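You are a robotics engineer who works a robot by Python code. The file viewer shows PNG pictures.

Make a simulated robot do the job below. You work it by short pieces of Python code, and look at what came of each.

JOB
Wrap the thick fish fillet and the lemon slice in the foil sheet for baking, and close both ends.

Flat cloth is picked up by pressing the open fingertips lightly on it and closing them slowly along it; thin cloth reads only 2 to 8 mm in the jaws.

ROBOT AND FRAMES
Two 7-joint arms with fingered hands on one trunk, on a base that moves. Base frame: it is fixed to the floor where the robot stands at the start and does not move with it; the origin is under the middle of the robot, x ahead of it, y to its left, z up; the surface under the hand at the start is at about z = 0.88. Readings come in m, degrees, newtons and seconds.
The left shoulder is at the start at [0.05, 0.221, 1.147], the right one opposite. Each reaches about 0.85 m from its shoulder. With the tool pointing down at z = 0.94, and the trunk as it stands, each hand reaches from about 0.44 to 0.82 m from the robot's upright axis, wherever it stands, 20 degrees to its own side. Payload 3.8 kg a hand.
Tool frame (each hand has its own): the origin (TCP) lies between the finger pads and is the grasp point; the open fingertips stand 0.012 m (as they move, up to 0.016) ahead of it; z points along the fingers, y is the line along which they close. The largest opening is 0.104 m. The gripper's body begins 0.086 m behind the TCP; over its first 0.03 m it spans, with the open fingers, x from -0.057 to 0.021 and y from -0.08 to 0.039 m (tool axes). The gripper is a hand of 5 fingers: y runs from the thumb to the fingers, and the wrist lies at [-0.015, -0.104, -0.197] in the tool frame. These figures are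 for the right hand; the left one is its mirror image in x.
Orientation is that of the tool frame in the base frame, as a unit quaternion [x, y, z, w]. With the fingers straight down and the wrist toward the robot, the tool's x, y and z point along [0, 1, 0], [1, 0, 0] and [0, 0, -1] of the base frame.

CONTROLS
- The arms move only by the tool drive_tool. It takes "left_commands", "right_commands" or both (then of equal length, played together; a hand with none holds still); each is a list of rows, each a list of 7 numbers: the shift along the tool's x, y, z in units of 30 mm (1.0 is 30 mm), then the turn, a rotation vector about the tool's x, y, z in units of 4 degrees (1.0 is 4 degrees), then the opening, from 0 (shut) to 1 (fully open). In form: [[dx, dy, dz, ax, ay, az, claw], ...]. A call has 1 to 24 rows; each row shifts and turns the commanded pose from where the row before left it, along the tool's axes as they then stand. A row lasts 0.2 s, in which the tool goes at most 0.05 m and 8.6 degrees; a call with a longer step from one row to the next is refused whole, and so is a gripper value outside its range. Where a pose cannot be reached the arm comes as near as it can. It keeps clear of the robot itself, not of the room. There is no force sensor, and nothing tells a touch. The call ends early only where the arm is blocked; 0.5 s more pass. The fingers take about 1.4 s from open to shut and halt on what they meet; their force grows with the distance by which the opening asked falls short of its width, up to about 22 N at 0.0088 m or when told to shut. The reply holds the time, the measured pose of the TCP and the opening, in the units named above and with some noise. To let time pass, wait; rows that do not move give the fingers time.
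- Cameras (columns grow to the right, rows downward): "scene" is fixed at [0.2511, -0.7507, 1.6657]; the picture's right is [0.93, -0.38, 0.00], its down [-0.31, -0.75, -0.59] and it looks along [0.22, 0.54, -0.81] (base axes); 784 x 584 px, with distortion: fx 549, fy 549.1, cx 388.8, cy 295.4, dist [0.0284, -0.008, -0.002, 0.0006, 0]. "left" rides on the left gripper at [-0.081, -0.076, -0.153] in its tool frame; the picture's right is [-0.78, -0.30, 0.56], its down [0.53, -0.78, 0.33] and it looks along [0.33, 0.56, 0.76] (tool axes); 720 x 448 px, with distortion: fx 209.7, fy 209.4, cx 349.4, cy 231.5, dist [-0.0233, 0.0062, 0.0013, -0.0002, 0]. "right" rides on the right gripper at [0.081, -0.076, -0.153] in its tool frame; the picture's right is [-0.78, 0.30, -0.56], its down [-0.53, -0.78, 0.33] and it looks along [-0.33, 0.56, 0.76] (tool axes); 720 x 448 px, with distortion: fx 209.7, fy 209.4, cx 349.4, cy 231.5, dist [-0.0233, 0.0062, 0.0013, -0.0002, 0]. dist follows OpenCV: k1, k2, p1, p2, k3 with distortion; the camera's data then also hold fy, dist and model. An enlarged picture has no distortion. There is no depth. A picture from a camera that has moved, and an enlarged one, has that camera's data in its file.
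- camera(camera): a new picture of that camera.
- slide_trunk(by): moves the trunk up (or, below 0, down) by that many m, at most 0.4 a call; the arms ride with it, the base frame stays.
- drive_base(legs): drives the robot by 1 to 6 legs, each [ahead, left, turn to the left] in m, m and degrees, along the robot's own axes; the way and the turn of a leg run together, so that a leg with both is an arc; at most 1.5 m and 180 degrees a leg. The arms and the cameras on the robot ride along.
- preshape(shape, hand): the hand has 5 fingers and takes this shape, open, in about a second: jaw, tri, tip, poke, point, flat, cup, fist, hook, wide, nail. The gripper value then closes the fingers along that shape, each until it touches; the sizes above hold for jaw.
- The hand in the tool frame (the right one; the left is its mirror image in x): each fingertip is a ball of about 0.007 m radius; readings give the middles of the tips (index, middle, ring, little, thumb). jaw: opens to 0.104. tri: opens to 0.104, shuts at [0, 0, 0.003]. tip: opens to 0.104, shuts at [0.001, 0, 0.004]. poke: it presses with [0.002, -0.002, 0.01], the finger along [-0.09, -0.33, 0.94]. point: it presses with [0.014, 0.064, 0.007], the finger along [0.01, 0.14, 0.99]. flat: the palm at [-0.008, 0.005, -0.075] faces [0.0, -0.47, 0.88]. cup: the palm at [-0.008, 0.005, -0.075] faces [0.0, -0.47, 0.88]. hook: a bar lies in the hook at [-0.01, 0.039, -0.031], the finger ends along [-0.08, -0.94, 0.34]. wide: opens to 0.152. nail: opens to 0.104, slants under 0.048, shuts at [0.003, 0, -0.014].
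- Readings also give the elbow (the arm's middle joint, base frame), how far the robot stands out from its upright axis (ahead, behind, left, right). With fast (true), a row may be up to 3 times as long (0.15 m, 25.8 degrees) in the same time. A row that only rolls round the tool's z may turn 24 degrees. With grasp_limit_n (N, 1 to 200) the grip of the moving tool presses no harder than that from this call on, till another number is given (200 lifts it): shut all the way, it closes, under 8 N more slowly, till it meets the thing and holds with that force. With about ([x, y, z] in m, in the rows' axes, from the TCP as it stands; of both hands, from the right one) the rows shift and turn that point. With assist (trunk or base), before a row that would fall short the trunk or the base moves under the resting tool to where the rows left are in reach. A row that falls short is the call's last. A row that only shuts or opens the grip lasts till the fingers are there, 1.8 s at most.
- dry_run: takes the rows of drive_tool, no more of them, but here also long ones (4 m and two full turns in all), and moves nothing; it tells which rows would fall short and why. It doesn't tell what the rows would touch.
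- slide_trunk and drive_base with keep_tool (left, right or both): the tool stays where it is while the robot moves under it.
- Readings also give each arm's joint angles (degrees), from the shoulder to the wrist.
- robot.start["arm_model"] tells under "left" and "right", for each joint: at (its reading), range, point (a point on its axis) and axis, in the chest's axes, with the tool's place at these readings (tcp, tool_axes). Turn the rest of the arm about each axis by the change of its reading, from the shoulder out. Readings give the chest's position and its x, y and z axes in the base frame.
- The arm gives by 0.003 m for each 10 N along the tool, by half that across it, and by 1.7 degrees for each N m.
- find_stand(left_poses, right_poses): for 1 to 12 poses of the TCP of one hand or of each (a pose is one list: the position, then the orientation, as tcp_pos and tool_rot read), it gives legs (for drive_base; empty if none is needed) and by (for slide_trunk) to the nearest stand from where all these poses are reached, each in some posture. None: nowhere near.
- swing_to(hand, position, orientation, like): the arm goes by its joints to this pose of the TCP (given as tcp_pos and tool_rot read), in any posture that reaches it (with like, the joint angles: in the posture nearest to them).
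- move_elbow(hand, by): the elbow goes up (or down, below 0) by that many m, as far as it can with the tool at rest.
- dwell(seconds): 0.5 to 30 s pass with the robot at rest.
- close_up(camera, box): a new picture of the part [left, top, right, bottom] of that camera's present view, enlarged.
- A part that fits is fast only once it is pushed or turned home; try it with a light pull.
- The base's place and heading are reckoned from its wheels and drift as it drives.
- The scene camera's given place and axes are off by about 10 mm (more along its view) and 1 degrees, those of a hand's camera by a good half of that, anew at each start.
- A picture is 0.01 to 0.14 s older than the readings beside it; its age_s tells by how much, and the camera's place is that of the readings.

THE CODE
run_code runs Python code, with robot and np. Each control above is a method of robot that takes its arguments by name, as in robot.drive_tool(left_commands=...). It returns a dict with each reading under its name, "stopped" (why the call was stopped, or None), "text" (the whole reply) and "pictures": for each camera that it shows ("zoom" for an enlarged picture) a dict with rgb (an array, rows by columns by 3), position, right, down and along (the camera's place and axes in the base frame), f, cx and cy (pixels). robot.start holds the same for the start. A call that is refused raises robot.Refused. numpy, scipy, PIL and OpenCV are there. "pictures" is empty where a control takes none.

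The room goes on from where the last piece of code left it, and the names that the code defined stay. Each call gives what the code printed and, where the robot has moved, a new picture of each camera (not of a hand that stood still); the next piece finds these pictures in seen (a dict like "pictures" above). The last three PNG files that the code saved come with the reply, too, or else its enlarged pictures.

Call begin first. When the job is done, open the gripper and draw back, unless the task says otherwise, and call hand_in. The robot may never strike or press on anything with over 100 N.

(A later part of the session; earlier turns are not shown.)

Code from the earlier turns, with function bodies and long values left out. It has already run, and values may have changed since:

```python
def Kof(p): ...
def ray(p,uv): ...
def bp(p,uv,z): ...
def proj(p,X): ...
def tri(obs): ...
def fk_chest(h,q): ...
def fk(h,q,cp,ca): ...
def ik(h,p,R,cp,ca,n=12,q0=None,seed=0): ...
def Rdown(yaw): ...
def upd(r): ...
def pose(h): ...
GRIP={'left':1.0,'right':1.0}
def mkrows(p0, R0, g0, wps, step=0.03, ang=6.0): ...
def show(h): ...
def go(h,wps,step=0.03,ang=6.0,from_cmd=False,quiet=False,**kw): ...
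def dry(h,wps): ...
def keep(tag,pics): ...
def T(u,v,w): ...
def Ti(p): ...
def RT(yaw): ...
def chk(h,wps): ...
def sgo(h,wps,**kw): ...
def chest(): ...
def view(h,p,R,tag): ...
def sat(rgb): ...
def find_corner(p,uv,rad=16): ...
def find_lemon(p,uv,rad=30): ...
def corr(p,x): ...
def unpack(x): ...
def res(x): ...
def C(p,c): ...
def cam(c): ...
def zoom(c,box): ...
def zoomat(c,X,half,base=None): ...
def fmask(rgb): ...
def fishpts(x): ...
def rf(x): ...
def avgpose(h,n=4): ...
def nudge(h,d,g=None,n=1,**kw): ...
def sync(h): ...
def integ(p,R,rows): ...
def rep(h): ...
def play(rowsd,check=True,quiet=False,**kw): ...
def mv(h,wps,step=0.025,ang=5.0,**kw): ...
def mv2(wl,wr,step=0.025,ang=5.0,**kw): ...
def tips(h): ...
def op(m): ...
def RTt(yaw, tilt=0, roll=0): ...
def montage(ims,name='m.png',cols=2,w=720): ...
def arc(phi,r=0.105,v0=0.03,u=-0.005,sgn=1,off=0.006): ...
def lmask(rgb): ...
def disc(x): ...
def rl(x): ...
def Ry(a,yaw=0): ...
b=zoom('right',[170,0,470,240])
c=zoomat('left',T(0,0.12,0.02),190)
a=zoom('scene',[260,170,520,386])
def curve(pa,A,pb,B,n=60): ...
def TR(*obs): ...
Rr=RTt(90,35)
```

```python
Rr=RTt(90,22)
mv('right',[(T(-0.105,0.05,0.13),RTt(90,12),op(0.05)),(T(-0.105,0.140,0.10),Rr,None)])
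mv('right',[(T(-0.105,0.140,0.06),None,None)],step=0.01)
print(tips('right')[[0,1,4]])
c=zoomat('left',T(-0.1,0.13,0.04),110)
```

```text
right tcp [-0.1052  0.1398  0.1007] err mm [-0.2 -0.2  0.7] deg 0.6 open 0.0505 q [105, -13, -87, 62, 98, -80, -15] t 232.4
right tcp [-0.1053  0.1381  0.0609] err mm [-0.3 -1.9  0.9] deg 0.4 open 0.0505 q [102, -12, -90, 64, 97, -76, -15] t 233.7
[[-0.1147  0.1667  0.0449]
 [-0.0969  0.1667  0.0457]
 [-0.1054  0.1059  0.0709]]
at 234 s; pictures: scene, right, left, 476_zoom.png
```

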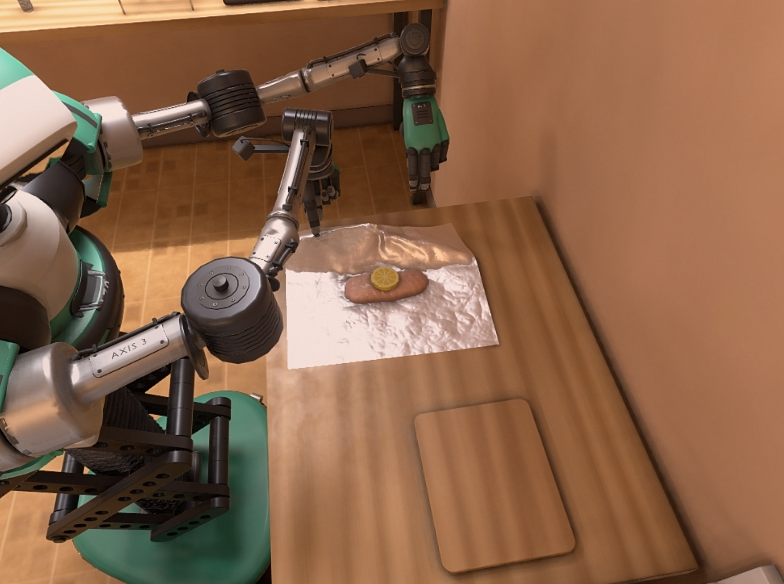

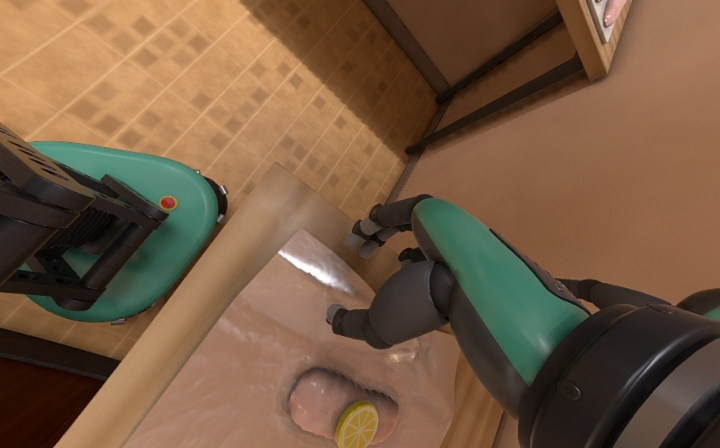

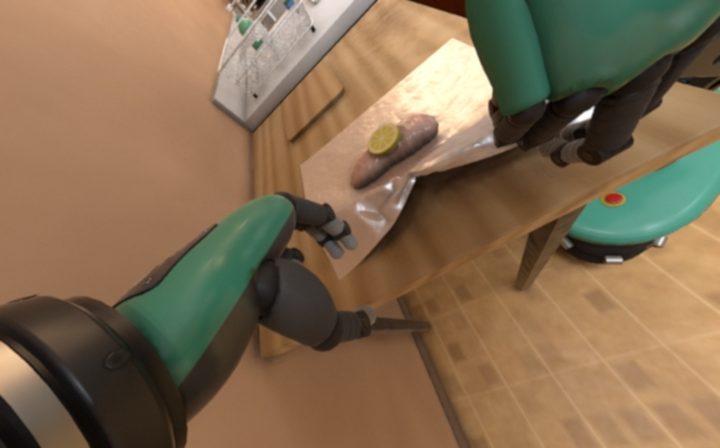

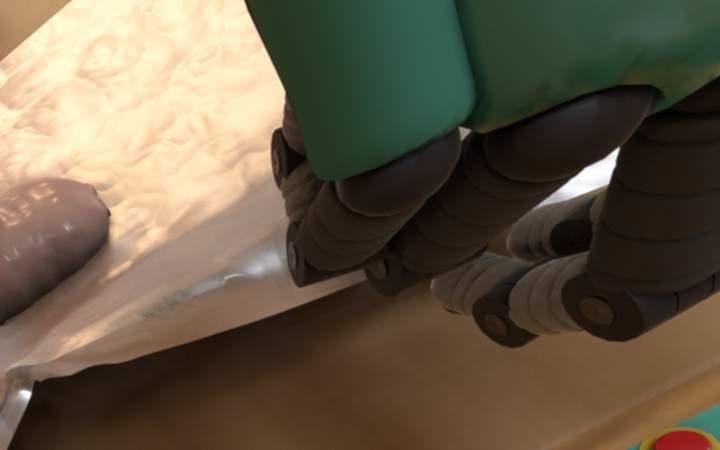

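```python
mv('right',[(T(-0.105,0.140,0.032),None,None)],step=0.007)
ims=[zoom('right',[240,180,440,350]),zoomat('left',T(-0.1,0.13,0.04),110)]
mv('right',[(T(-0.105,0.126,0.034),None,op(0.03),4),(T(-0.105,0.122,0.040),None,op(0.008),5),(None,None,0,2),(None,None,0,2)],grasp_limit_n=10)
print(tips('right')[[0,1,4]])
ims+=[zoom('right',[240,180,440,350]),zoomat('left',T(-0.1,0.13,0.04),110)]
montage(ims)
```

```text
right tcp [-0.1057  0.139   0.0323] err mm [-0.7 -1.   0.3] deg 0.5 open 0.0505 q [99, -13, -92, 64, 95, -73, -15] t 234.9
right tcp [-0.1067  0.1221  0.0408] err mm [-1.7  0.1  0.8] deg 0.4 open 0.0064 q [99, -9, -92, 69, 95, -74, -14] t 238.4
[[-0.1149  0.1268  0.0353]
 [-0.0978  0.1278  0.0365]
 [-0.1071  0.1171  0.0416]]
at 238 s; pictures: scene, right, m.png
```

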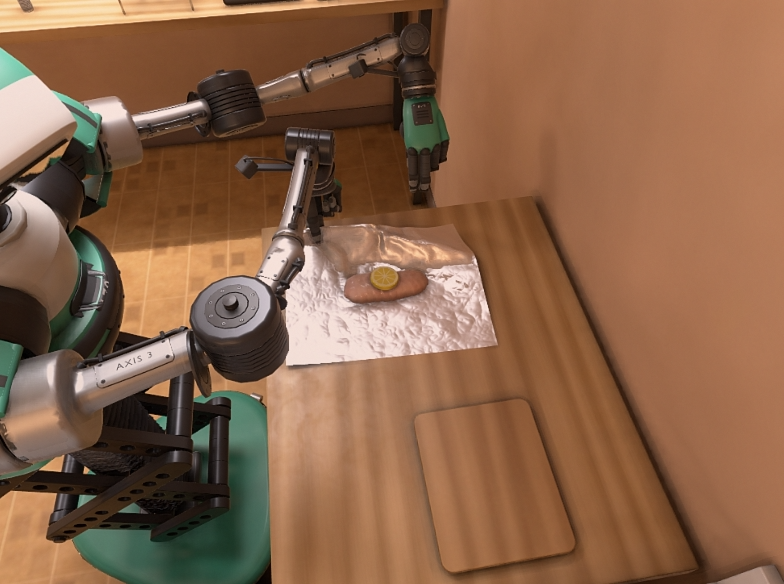

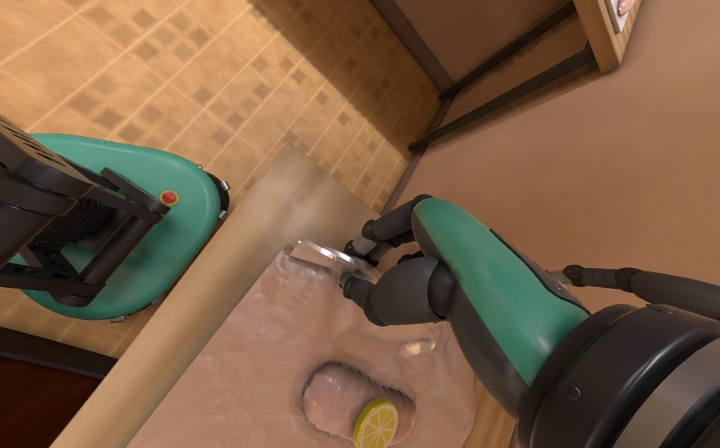

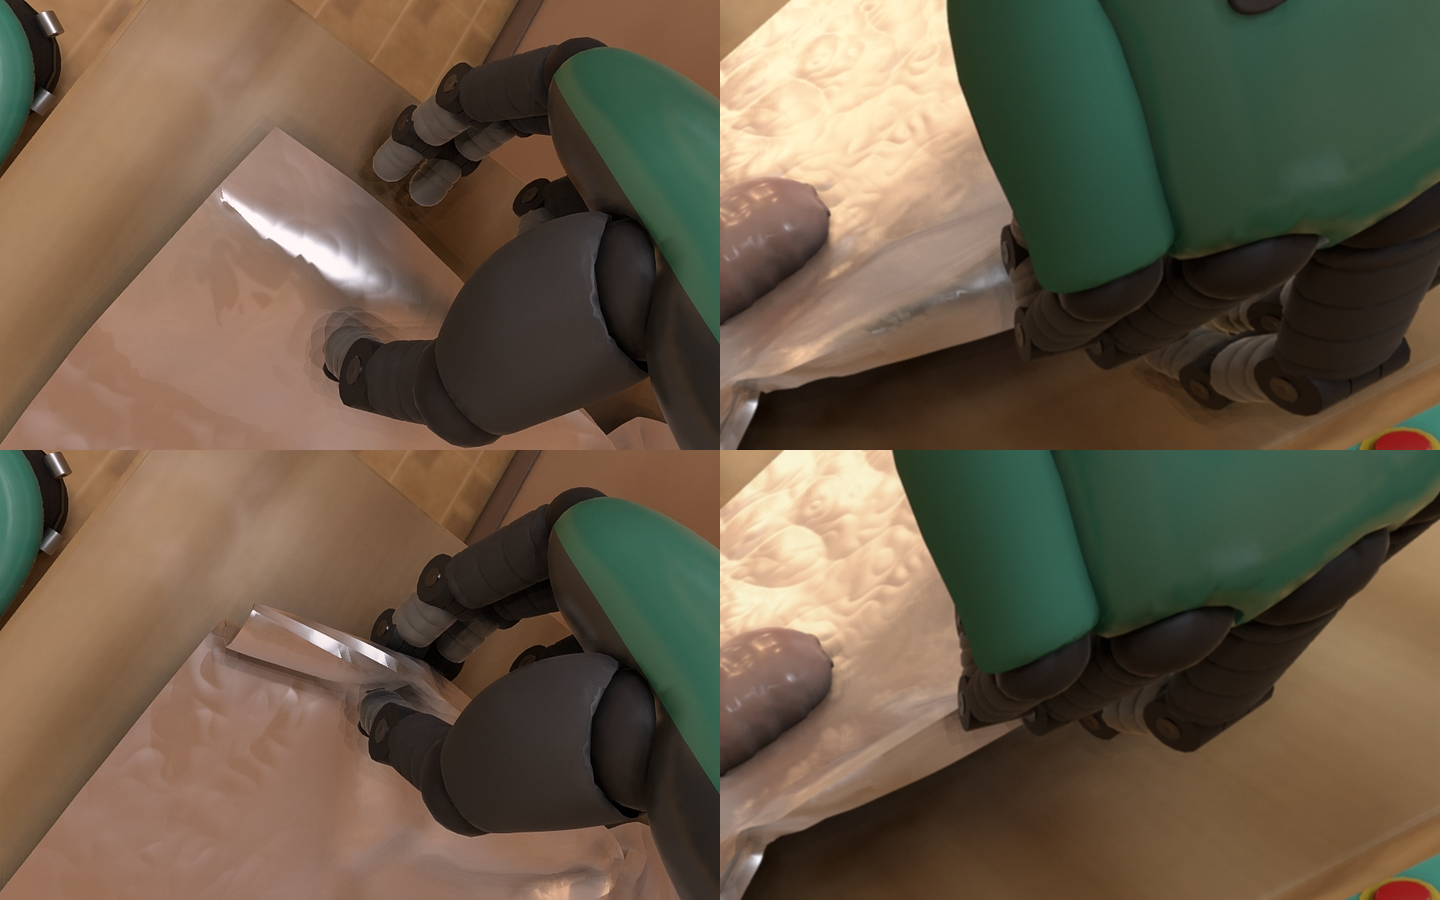

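```python
mv('right',[(T(-0.105,0.114,0.052),RTt(90,18),None),(T(-0.105,0.102,0.064),RTt(90,12),None)],step=0.005,ang=3)
c=zoom('left',[260,100,500,300]);a=zoom('scene',[260,170,520,386])
```

```text
right tcp [-0.106   0.1017  0.0653] err mm [-1.  -0.3  1.3] deg 0.3 open 0.0045 q [99, 3, -88, 82, 96, -67, -12] t 240.3
at 241 s; pictures: scene, right, 491_zoom.png, 492_zoom.png
```

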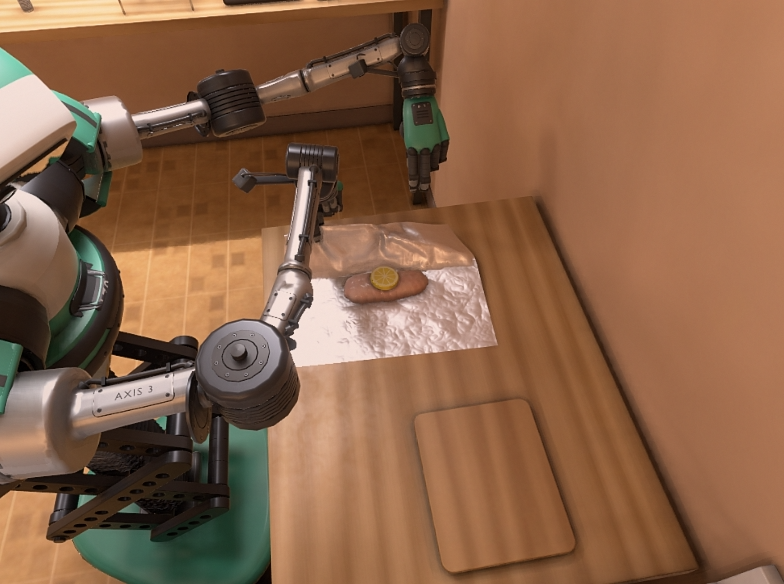

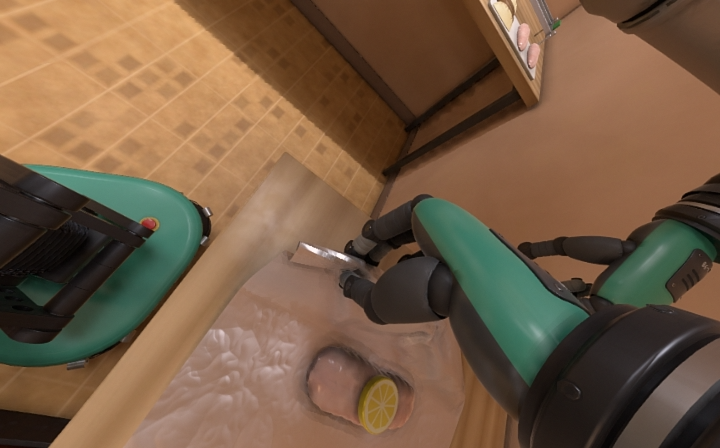

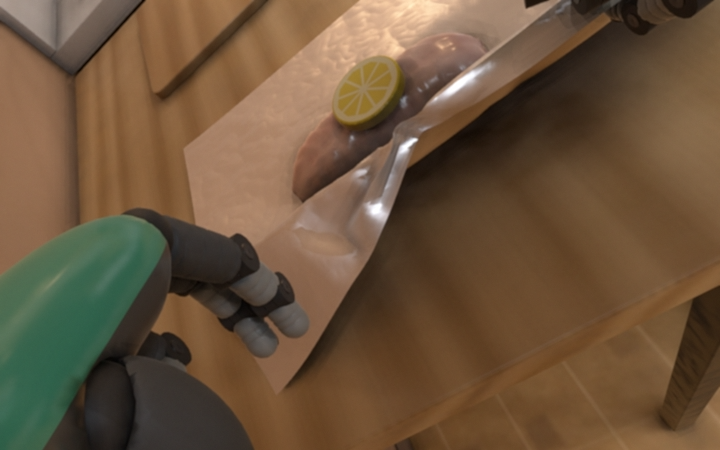

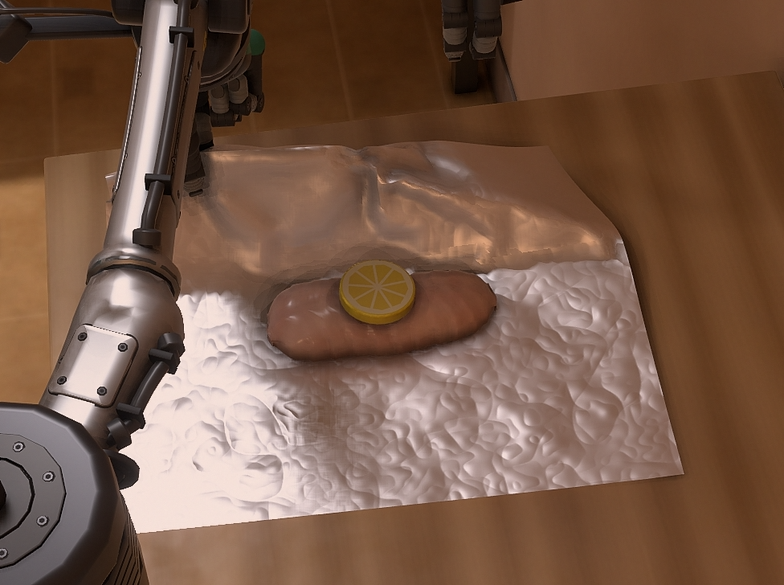

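```python
print('FL',TR((c,(278,393)),(a,(546,146))))
print(curve(c,[(405,175),(390,215),(368,260),(342,300),(312,350)],a,[(358,150),(390,143),(430,140),(480,145),(546,146)]))
```

```text
FL [0.1467 0.1486 0.0016 0.0003]
[[0.0097 0.1125 0.0604 0.0001]
 [0.0263 0.1217 0.0527 0.    ]
 [0.0485 0.1302 0.0427 0.    ]
 [0.0735 0.1354 0.032  0.    ]
 [0.1082 0.1427 0.0152 0.0001]]
at 241 s; pictures: none, as the robot has not moved
```

```python
Rl=RTt(-90,-28)
mv('left',[(T(0.095,0.16,0.07),Rl,op(0.044))],step=0.012)
mv('left',[(T(0.095,0.145,0.0255),None,None)],step=0.008)
print(tips('left')[[0,1,4]])
ims=[zoom('left',[270,190,470,360])]
mv('left',[(T(0.095,0.112,0.0255),None,None)],step=0.005)
print(tips('left')[[0,1,4]])
ims+=[zoom('left',[270,190,470,360]),zoomat('scene',T(0.09,0.12,0.03),70)]
montage(ims)
```

```text
left tcp [0.0937 0.1618 0.0703] err mm [-1.3  1.8  0.3] deg 0.3 open 0.0445 q [82, 24, -31, 20, 101, -102, -94] t 242.2
left tcp [0.0936 0.1468 0.0286] err mm [-1.4  1.8  3.1] deg 0.2 open 0.0445 q [81, 21, -36, 14, 104, -99, -100] t 244.0
[[0.0854 0.1193 0.0394]
 [0.1032 0.1192 0.0391]
 [0.0947 0.1712 0.0118]]
left tcp [0.0933 0.1137 0.0283] err mm [-1.7  1.7  2.8] deg 0.3 open 0.0445 q [74, 23, -34, 31, 105, -94, -91] t 246.1
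[[0.0851 0.0862 0.0391]
 [0.1029 0.0861 0.0388]
 [0.0944 0.1381 0.0115]]
at 246 s; pictures: scene, left, m.png
```

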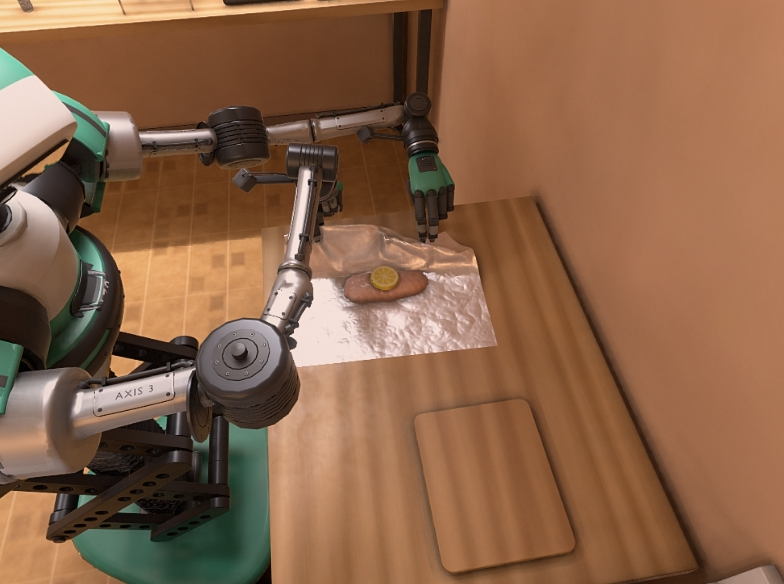

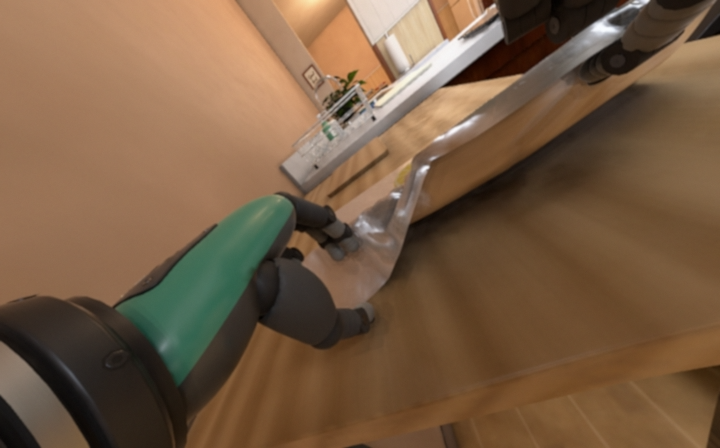

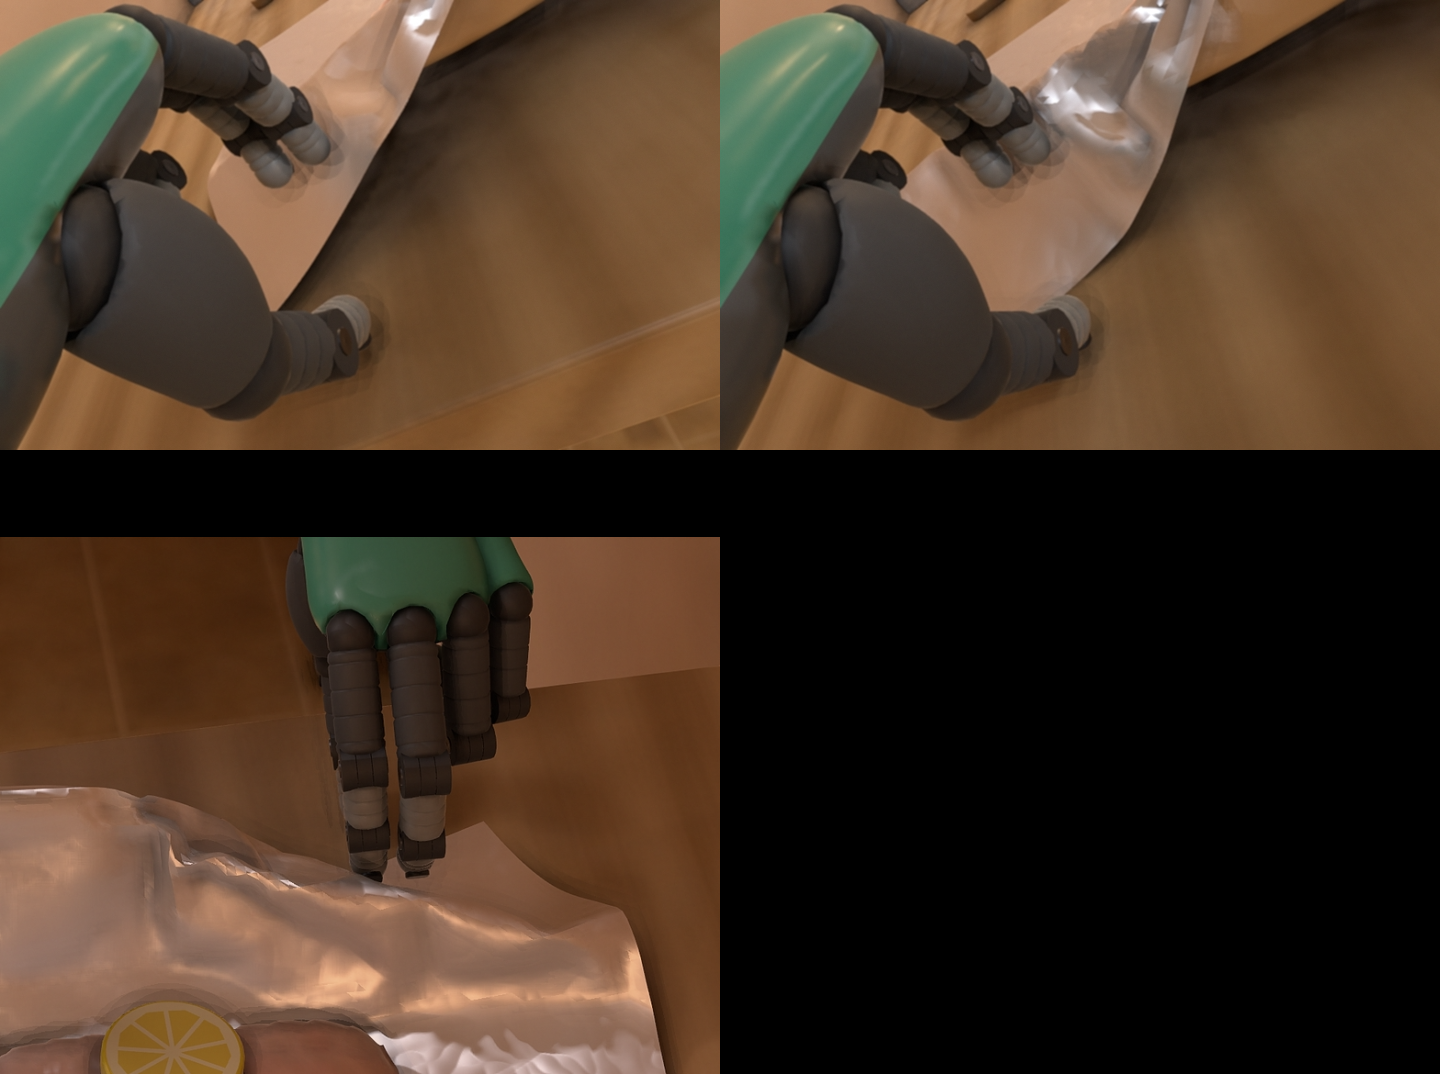

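```python
mv('left',[(T(0.095,0.135,0.035),None,None),(T(0.09,0.17,0.07),RTt(-90,-18),None)],step=0.008)
mv('right',[(T(-0.105,0.085,0.078),RTt(90,6),None),(T(-0.105,0.06,0.087),RTt(90,0),None),(T(-0.105,0.04,0.088),RTt(90,-4),None)],step=0.005,ang=3)
c=zoom('left',[260,100,500,300]);a=zoom('scene',[260,170,520,386])
```

```text
left tcp [0.089  0.1716 0.072 ] err mm [-1.   1.6  2. ] deg 0.4 open 0.0445 q [79, 29, -36, 35, 100, -100, -86] t 249.1
right tcp [-0.1062  0.0383  0.0888] err mm [-1.2 -1.7  0.8] deg 0.1 open 0.0046 q [93, 25, -82, 101, 98, -57, -17] t 252.6
at 253 s; pictures: scene, right, left, 509_zoom.png, 510_zoom.png
```

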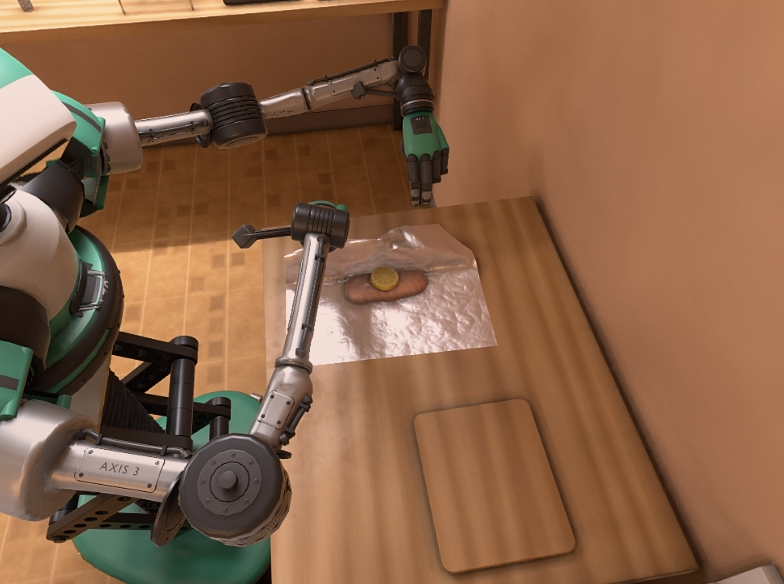

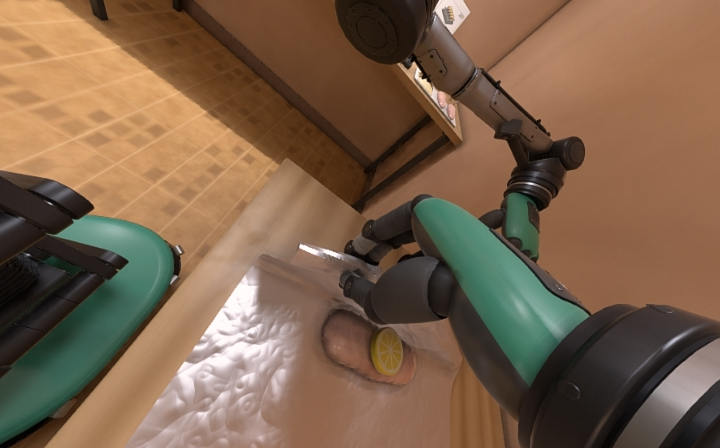

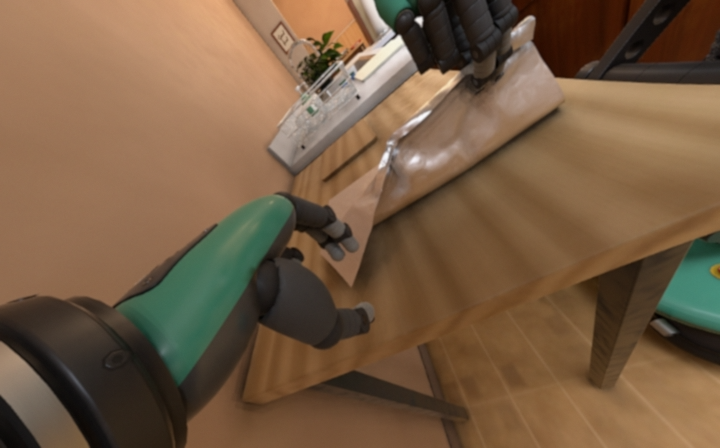

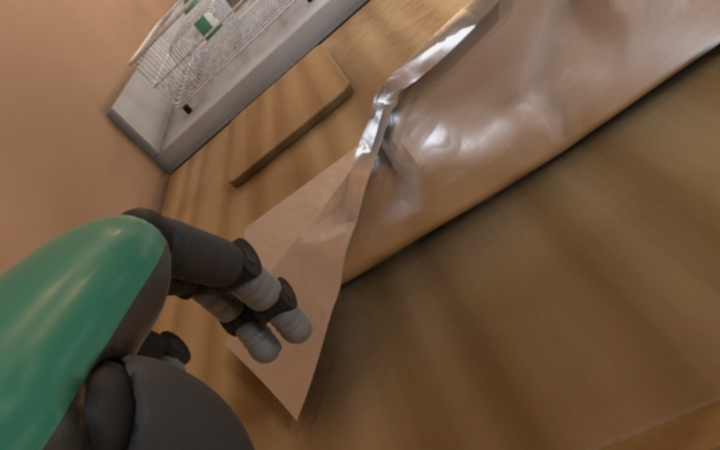

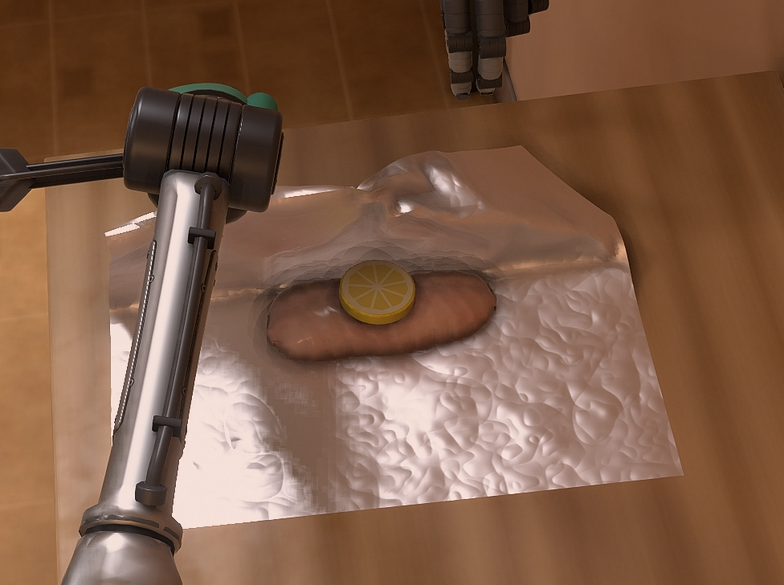

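```python
print('FL',TR((c,(297,421)),(a,(521,145))),'kink',TR((c,(385,103)),(a,(360,187))))
print(curve(c,[(376,155),(362,205),(348,255),(335,305),(318,365)],a,[(360,187),(385,166),(410,154),(445,151),(485,148),(521,145)]))
print('far crease',TR((c,(226,342)),(a,(612,215))))
```

```text
FL [0.1246 0.1362 0.0196 0.0002] kink [-0.0018  0.0486  0.0938  0.0012]
[[0.0166 0.0716 0.0852 0.    ]
 [0.0346 0.0873 0.0761 0.    ]
 [0.0535 0.0983 0.064  0.0001]
 [0.0728 0.1096 0.0509 0.0001]
 [0.0978 0.1234 0.0345 0.0001]]
far crease [0.1681 0.0531 0.0295 0.0003]
at 253 s; pictures: none, as the robot has not moved
```

```python
def by_thumb(P,R,o): return (np.array(P)-R@np.array([0,-(o/2+0.007),0.003]),R,op(o))
def by_finger(P,R,o): return (np.array(P)-R@np.array([0,(o/2+0.007),0.004]),R,op(o))
Rl=RTt(-90,-35)
mv('left',[by_thumb(T(0.075,0.19,0.05),RTt(-90,-28),0.085),by_thumb(T(0.075,0.15,0.022),Rl,0.085)],step=0.008,ang=3)
ims=[zoom('left',[270,150,510,400])]
mv('left',[by_thumb(T(0.085,0.103,0.022),Rl,0.085)],step=0.006)
print(tips('left')[[0,1,4]])
ims+=[zoom('left',[270,150,510,400])]
mv('left',[by_thumb(T(0.09,0.094,0.045),RTt(-90,-30),0.075)],step=0.005)
ims+=[zoom('left',[270,150,510,400]),zoomat('scene',T(0.09,0.1,0.03),80)]
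montage(ims)
```

```text
left tcp [0.0736 0.1134 0.0554] err mm [-1.4  2.2  2.6] deg 0.2 open 0.0859 q [66, 28, -27, 44, 110, -95, -85] t 255.7
left tcp [0.085  0.0643 0.0557] err mm [-0.   0.1  2.9] deg 0.2 open 0.0859 q [67, 23, -28, 44, 108, -91, -83] t 258.1
[[0.0764 0.0221 0.0806]
 [0.0948 0.0219 0.0803]
 [0.0854 0.1043 0.0236]]
left tcp [0.0895 0.0581 0.0717] err mm [-0.5  1.1  1.9] deg 0.2 open 0.0781 q [70, 23, -30, 46, 104, -90, -79] t 259.4
at 259 s; pictures: scene, left, m.png
```

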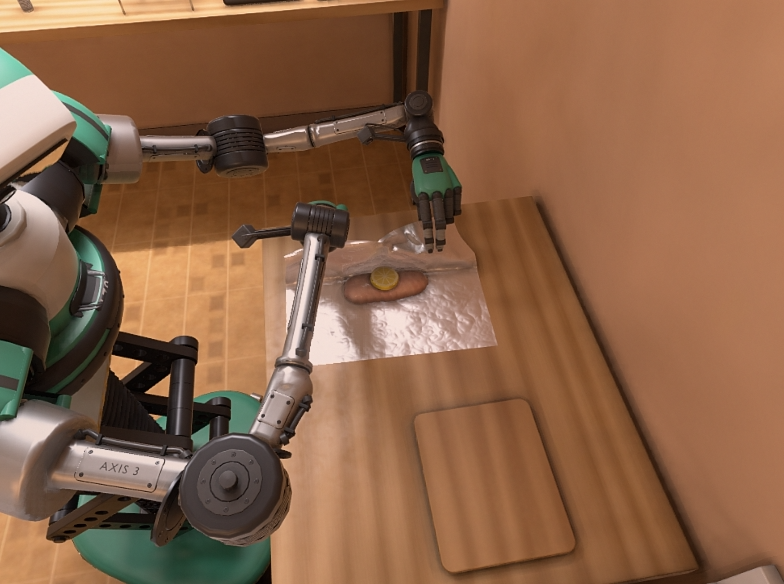

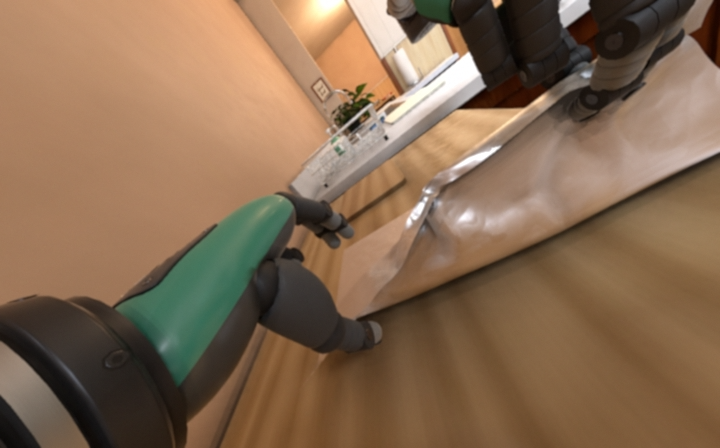

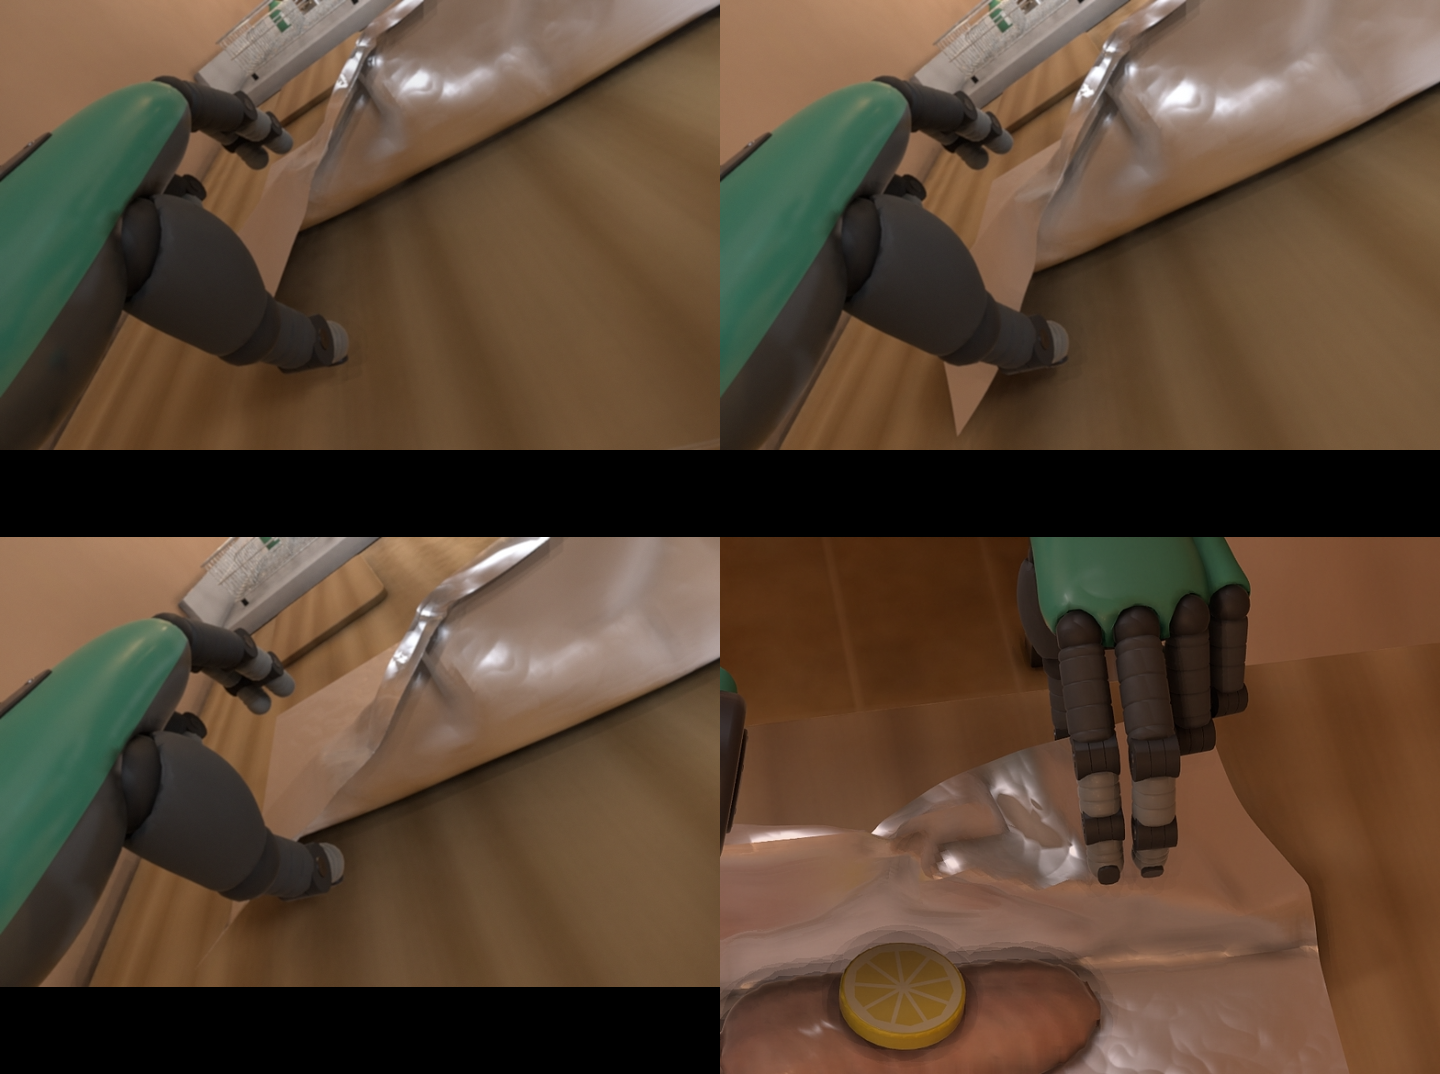

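```python
mv('left',[by_thumb(T(0.098,0.08,0.064),RTt(-90,-20),0.055),by_thumb(T(0.104,0.065,0.076),RTt(-90,-10),0.035)],step=0.005,ang=3)
ims=[zoom('left',[270,150,510,400]),zoomat('scene',T(0.09,0.07,0.06),80)]
mv('left',[by_thumb(T(0.106,0.058,0.080),RTt(-90,-6),0.012)+(4,),by_thumb(T(0.106,0.055,0.082),RTt(-90,-5),0.0)+(3,),(None,None,0,2)],step=0.005,ang=3,grasp_limit_n=10)
ims+=[zoom('left',[270,150,510,400]),zoomat('scene',T(0.09,0.07,0.06),80)]
montage(ims)
```

```text
left tcp [0.1029 0.0423 0.0856] err mm [-1.1  0.9  2.4] deg 0.4 open 0.0356 q [80, 19, -40, 45, 91, -92, -71] t 261.5
left tcp [0.106  0.0493 0.0887] err mm [0.  1.  3.1] deg 0.1 open 0.0 q [82, 18, -42, 44, 88, -93, -70] t 263.8
at 264 s; pictures: scene, left, m.png
```

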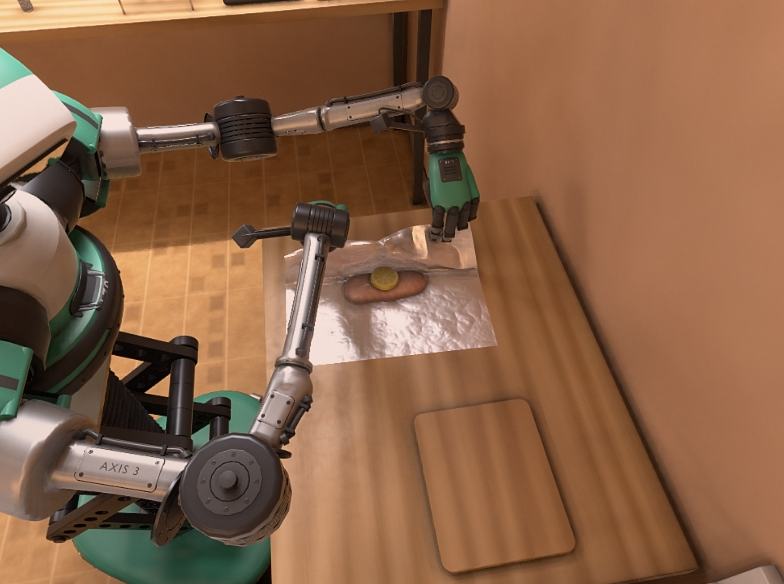

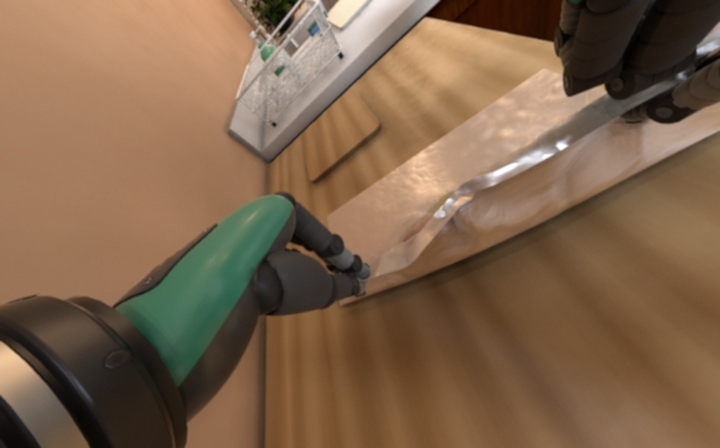

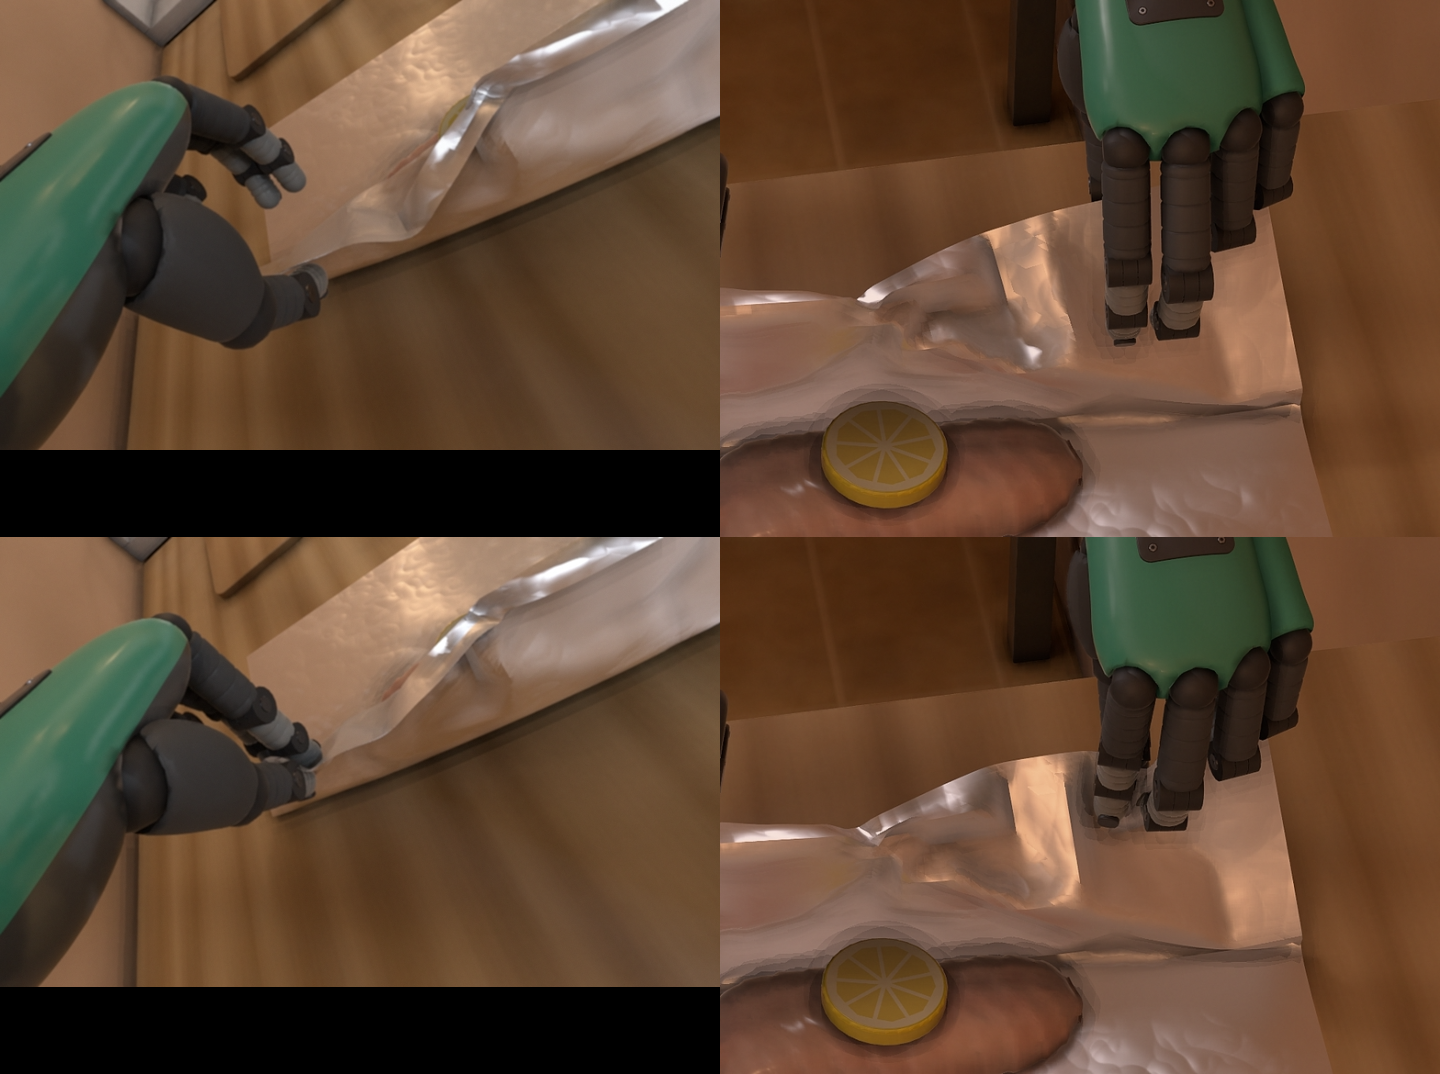

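```python
def both(v,w,t,du=0.0,n=3,tl=None,dvl=-0.003,dwl=-0.002):
    return (T(0.106-du,v+dvl,w+dwl),RTt(-90,t if tl is None else tl),None,n),(T(-0.105+du,v,w),RTt(90,-t),None,n)
def run2(lst,**kw): return mv2([x[0] for x in lst],[x[1] for x in lst],**kw)
run2([both(0.035,0.089,8),both(0.018,0.086,18),both(0.002,0.076,28)],ang=5)
ims=[cam('left'),cam('right'),zoom('scene',[260,170,520,386])]
montage(ims)
```

```text
left tcp [ 0.1032 -0.0008  0.0768] err mm [-2.8  0.2  2.8] deg 0.4 open 0.0 q [95, -1, -62, 28, 72, -95, -63] t 267.2
right tcp [-0.1057 -0.0002  0.0776] err mm [-0.7 -2.2  1.6] deg 0.6 open 0.0046 q [73, 42, -72, 110, 111, -41, -43] t 267.2
at 267 s; pictures: scene, right, left, m.png
```

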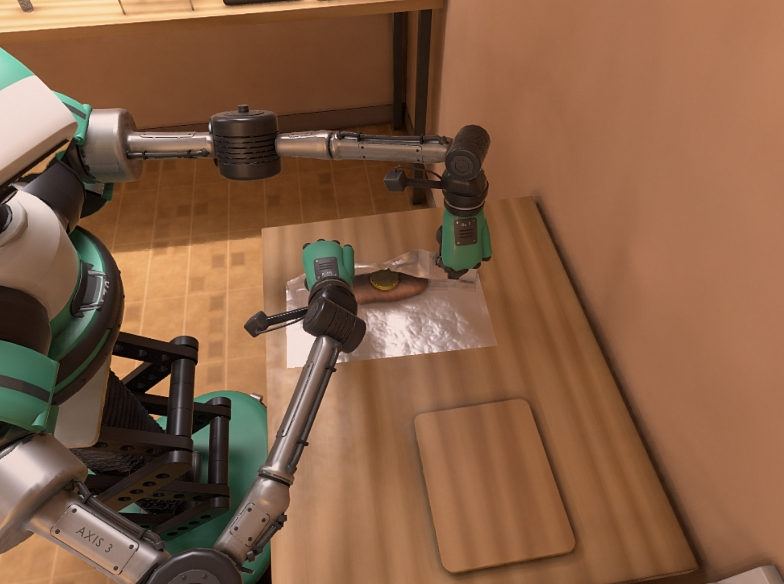

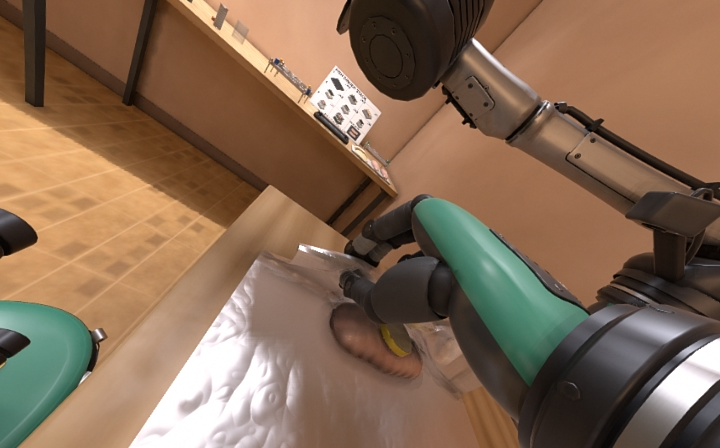

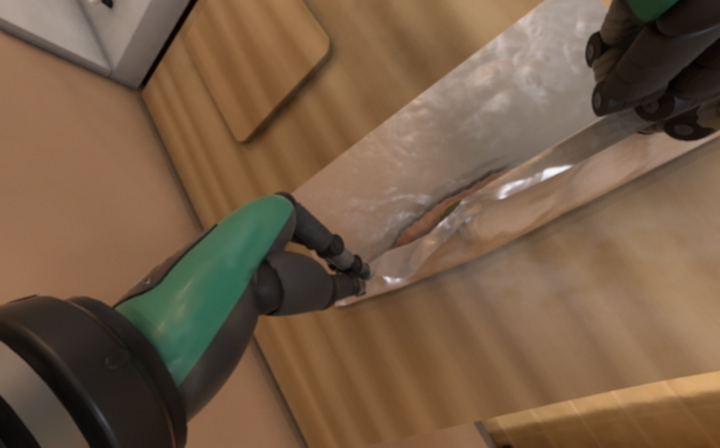

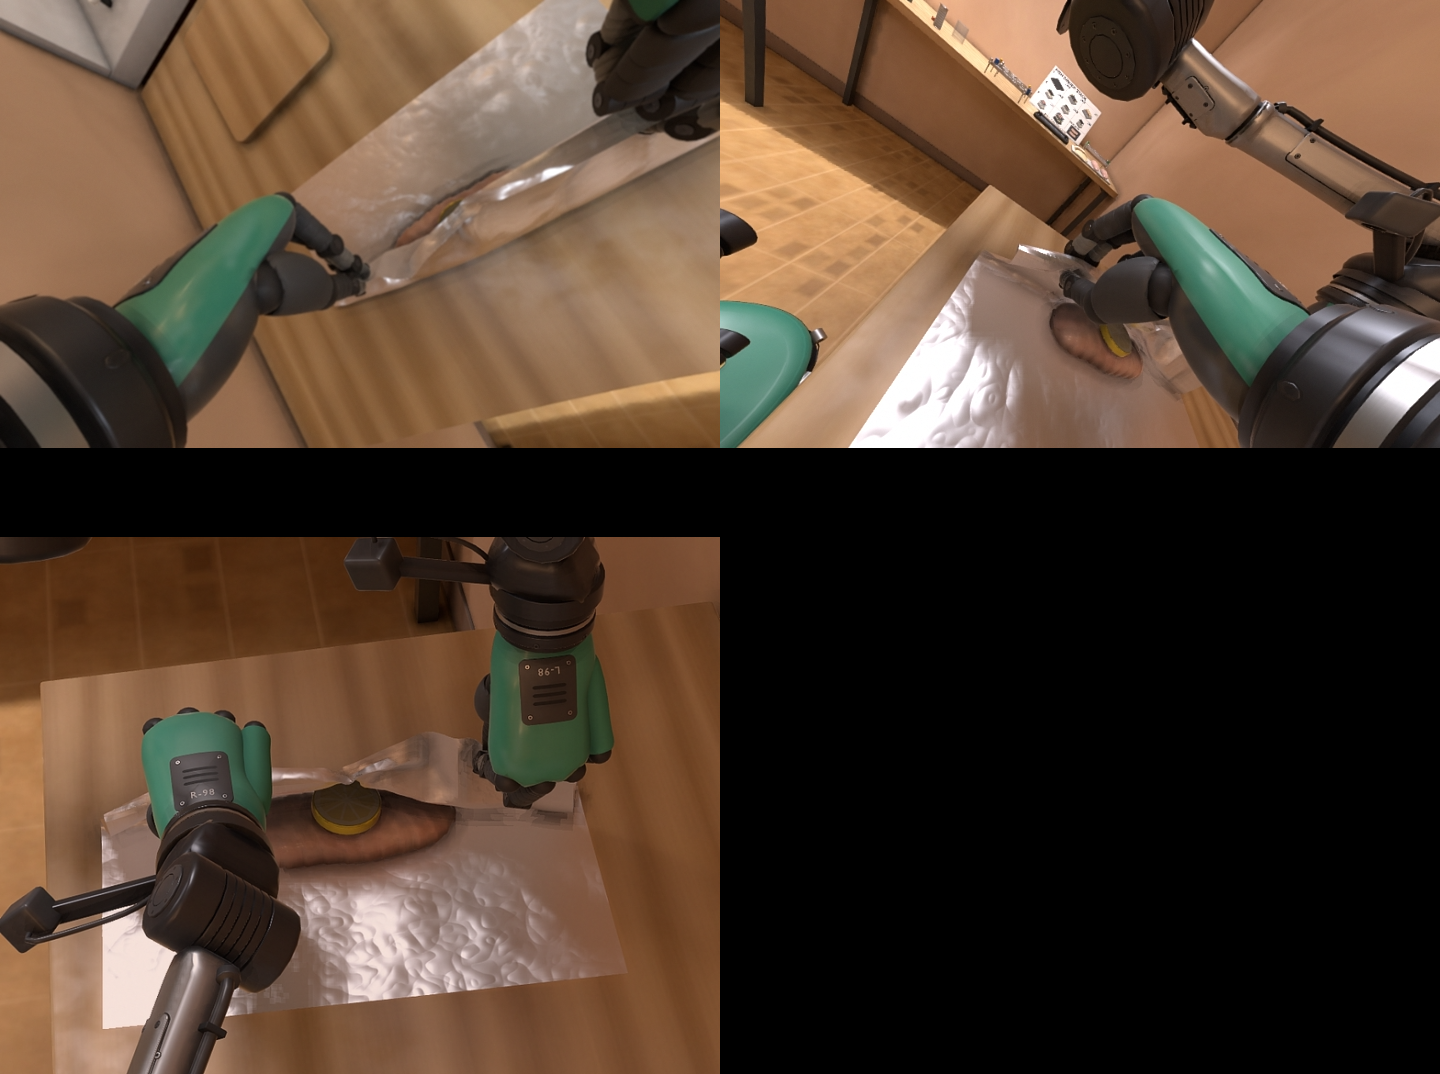

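```python
run2([both(-0.011,0.062,36,du=0.001,tl=31),both(-0.022,0.047,42,du=0.003,tl=32)],ang=5)
ims=[cam('left'),zoom('right',[230,210,490,420]),zoom('scene',[260,200,520,386])]
run2([both(-0.031,0.034,44,du=0.005,tl=32,n=4)],ang=5)
ims+=[cam('left'),zoom('right',[230,210,490,420]),zoom('scene',[260,200,520,386])]
montage([ims[i] for i in(0,3,1,4,2,5)])
```

```text
left tcp [ 0.1014 -0.0229  0.0473] err mm [-1.6  2.1  2.3] deg 0.3 open 0.0 q [97, -12, -69, 11, 74, -90, -67] t 269.5
right tcp [-0.1024 -0.0239  0.0487] err mm [-0.4 -1.9  1.7] deg 0.4 open 0.0046 q [53, 45, -60, 107, 128, -41, -70] t 269.5
left tcp [ 0.0991 -0.0315  0.0345] err mm [-1.9  2.5  2.5] deg 0.3 open 0.0 q [95, -12, -71, 14, 75, -89, -65] t 271.2
right tcp [-0.1001 -0.0318  0.0344] err mm [-0.1 -0.8  0.4] deg 0.5 open 0.0046 q [49, 45, -57, 105, 131, -43, -76] t 271.2
at 271 s; pictures: scene, right, left, m.png
```

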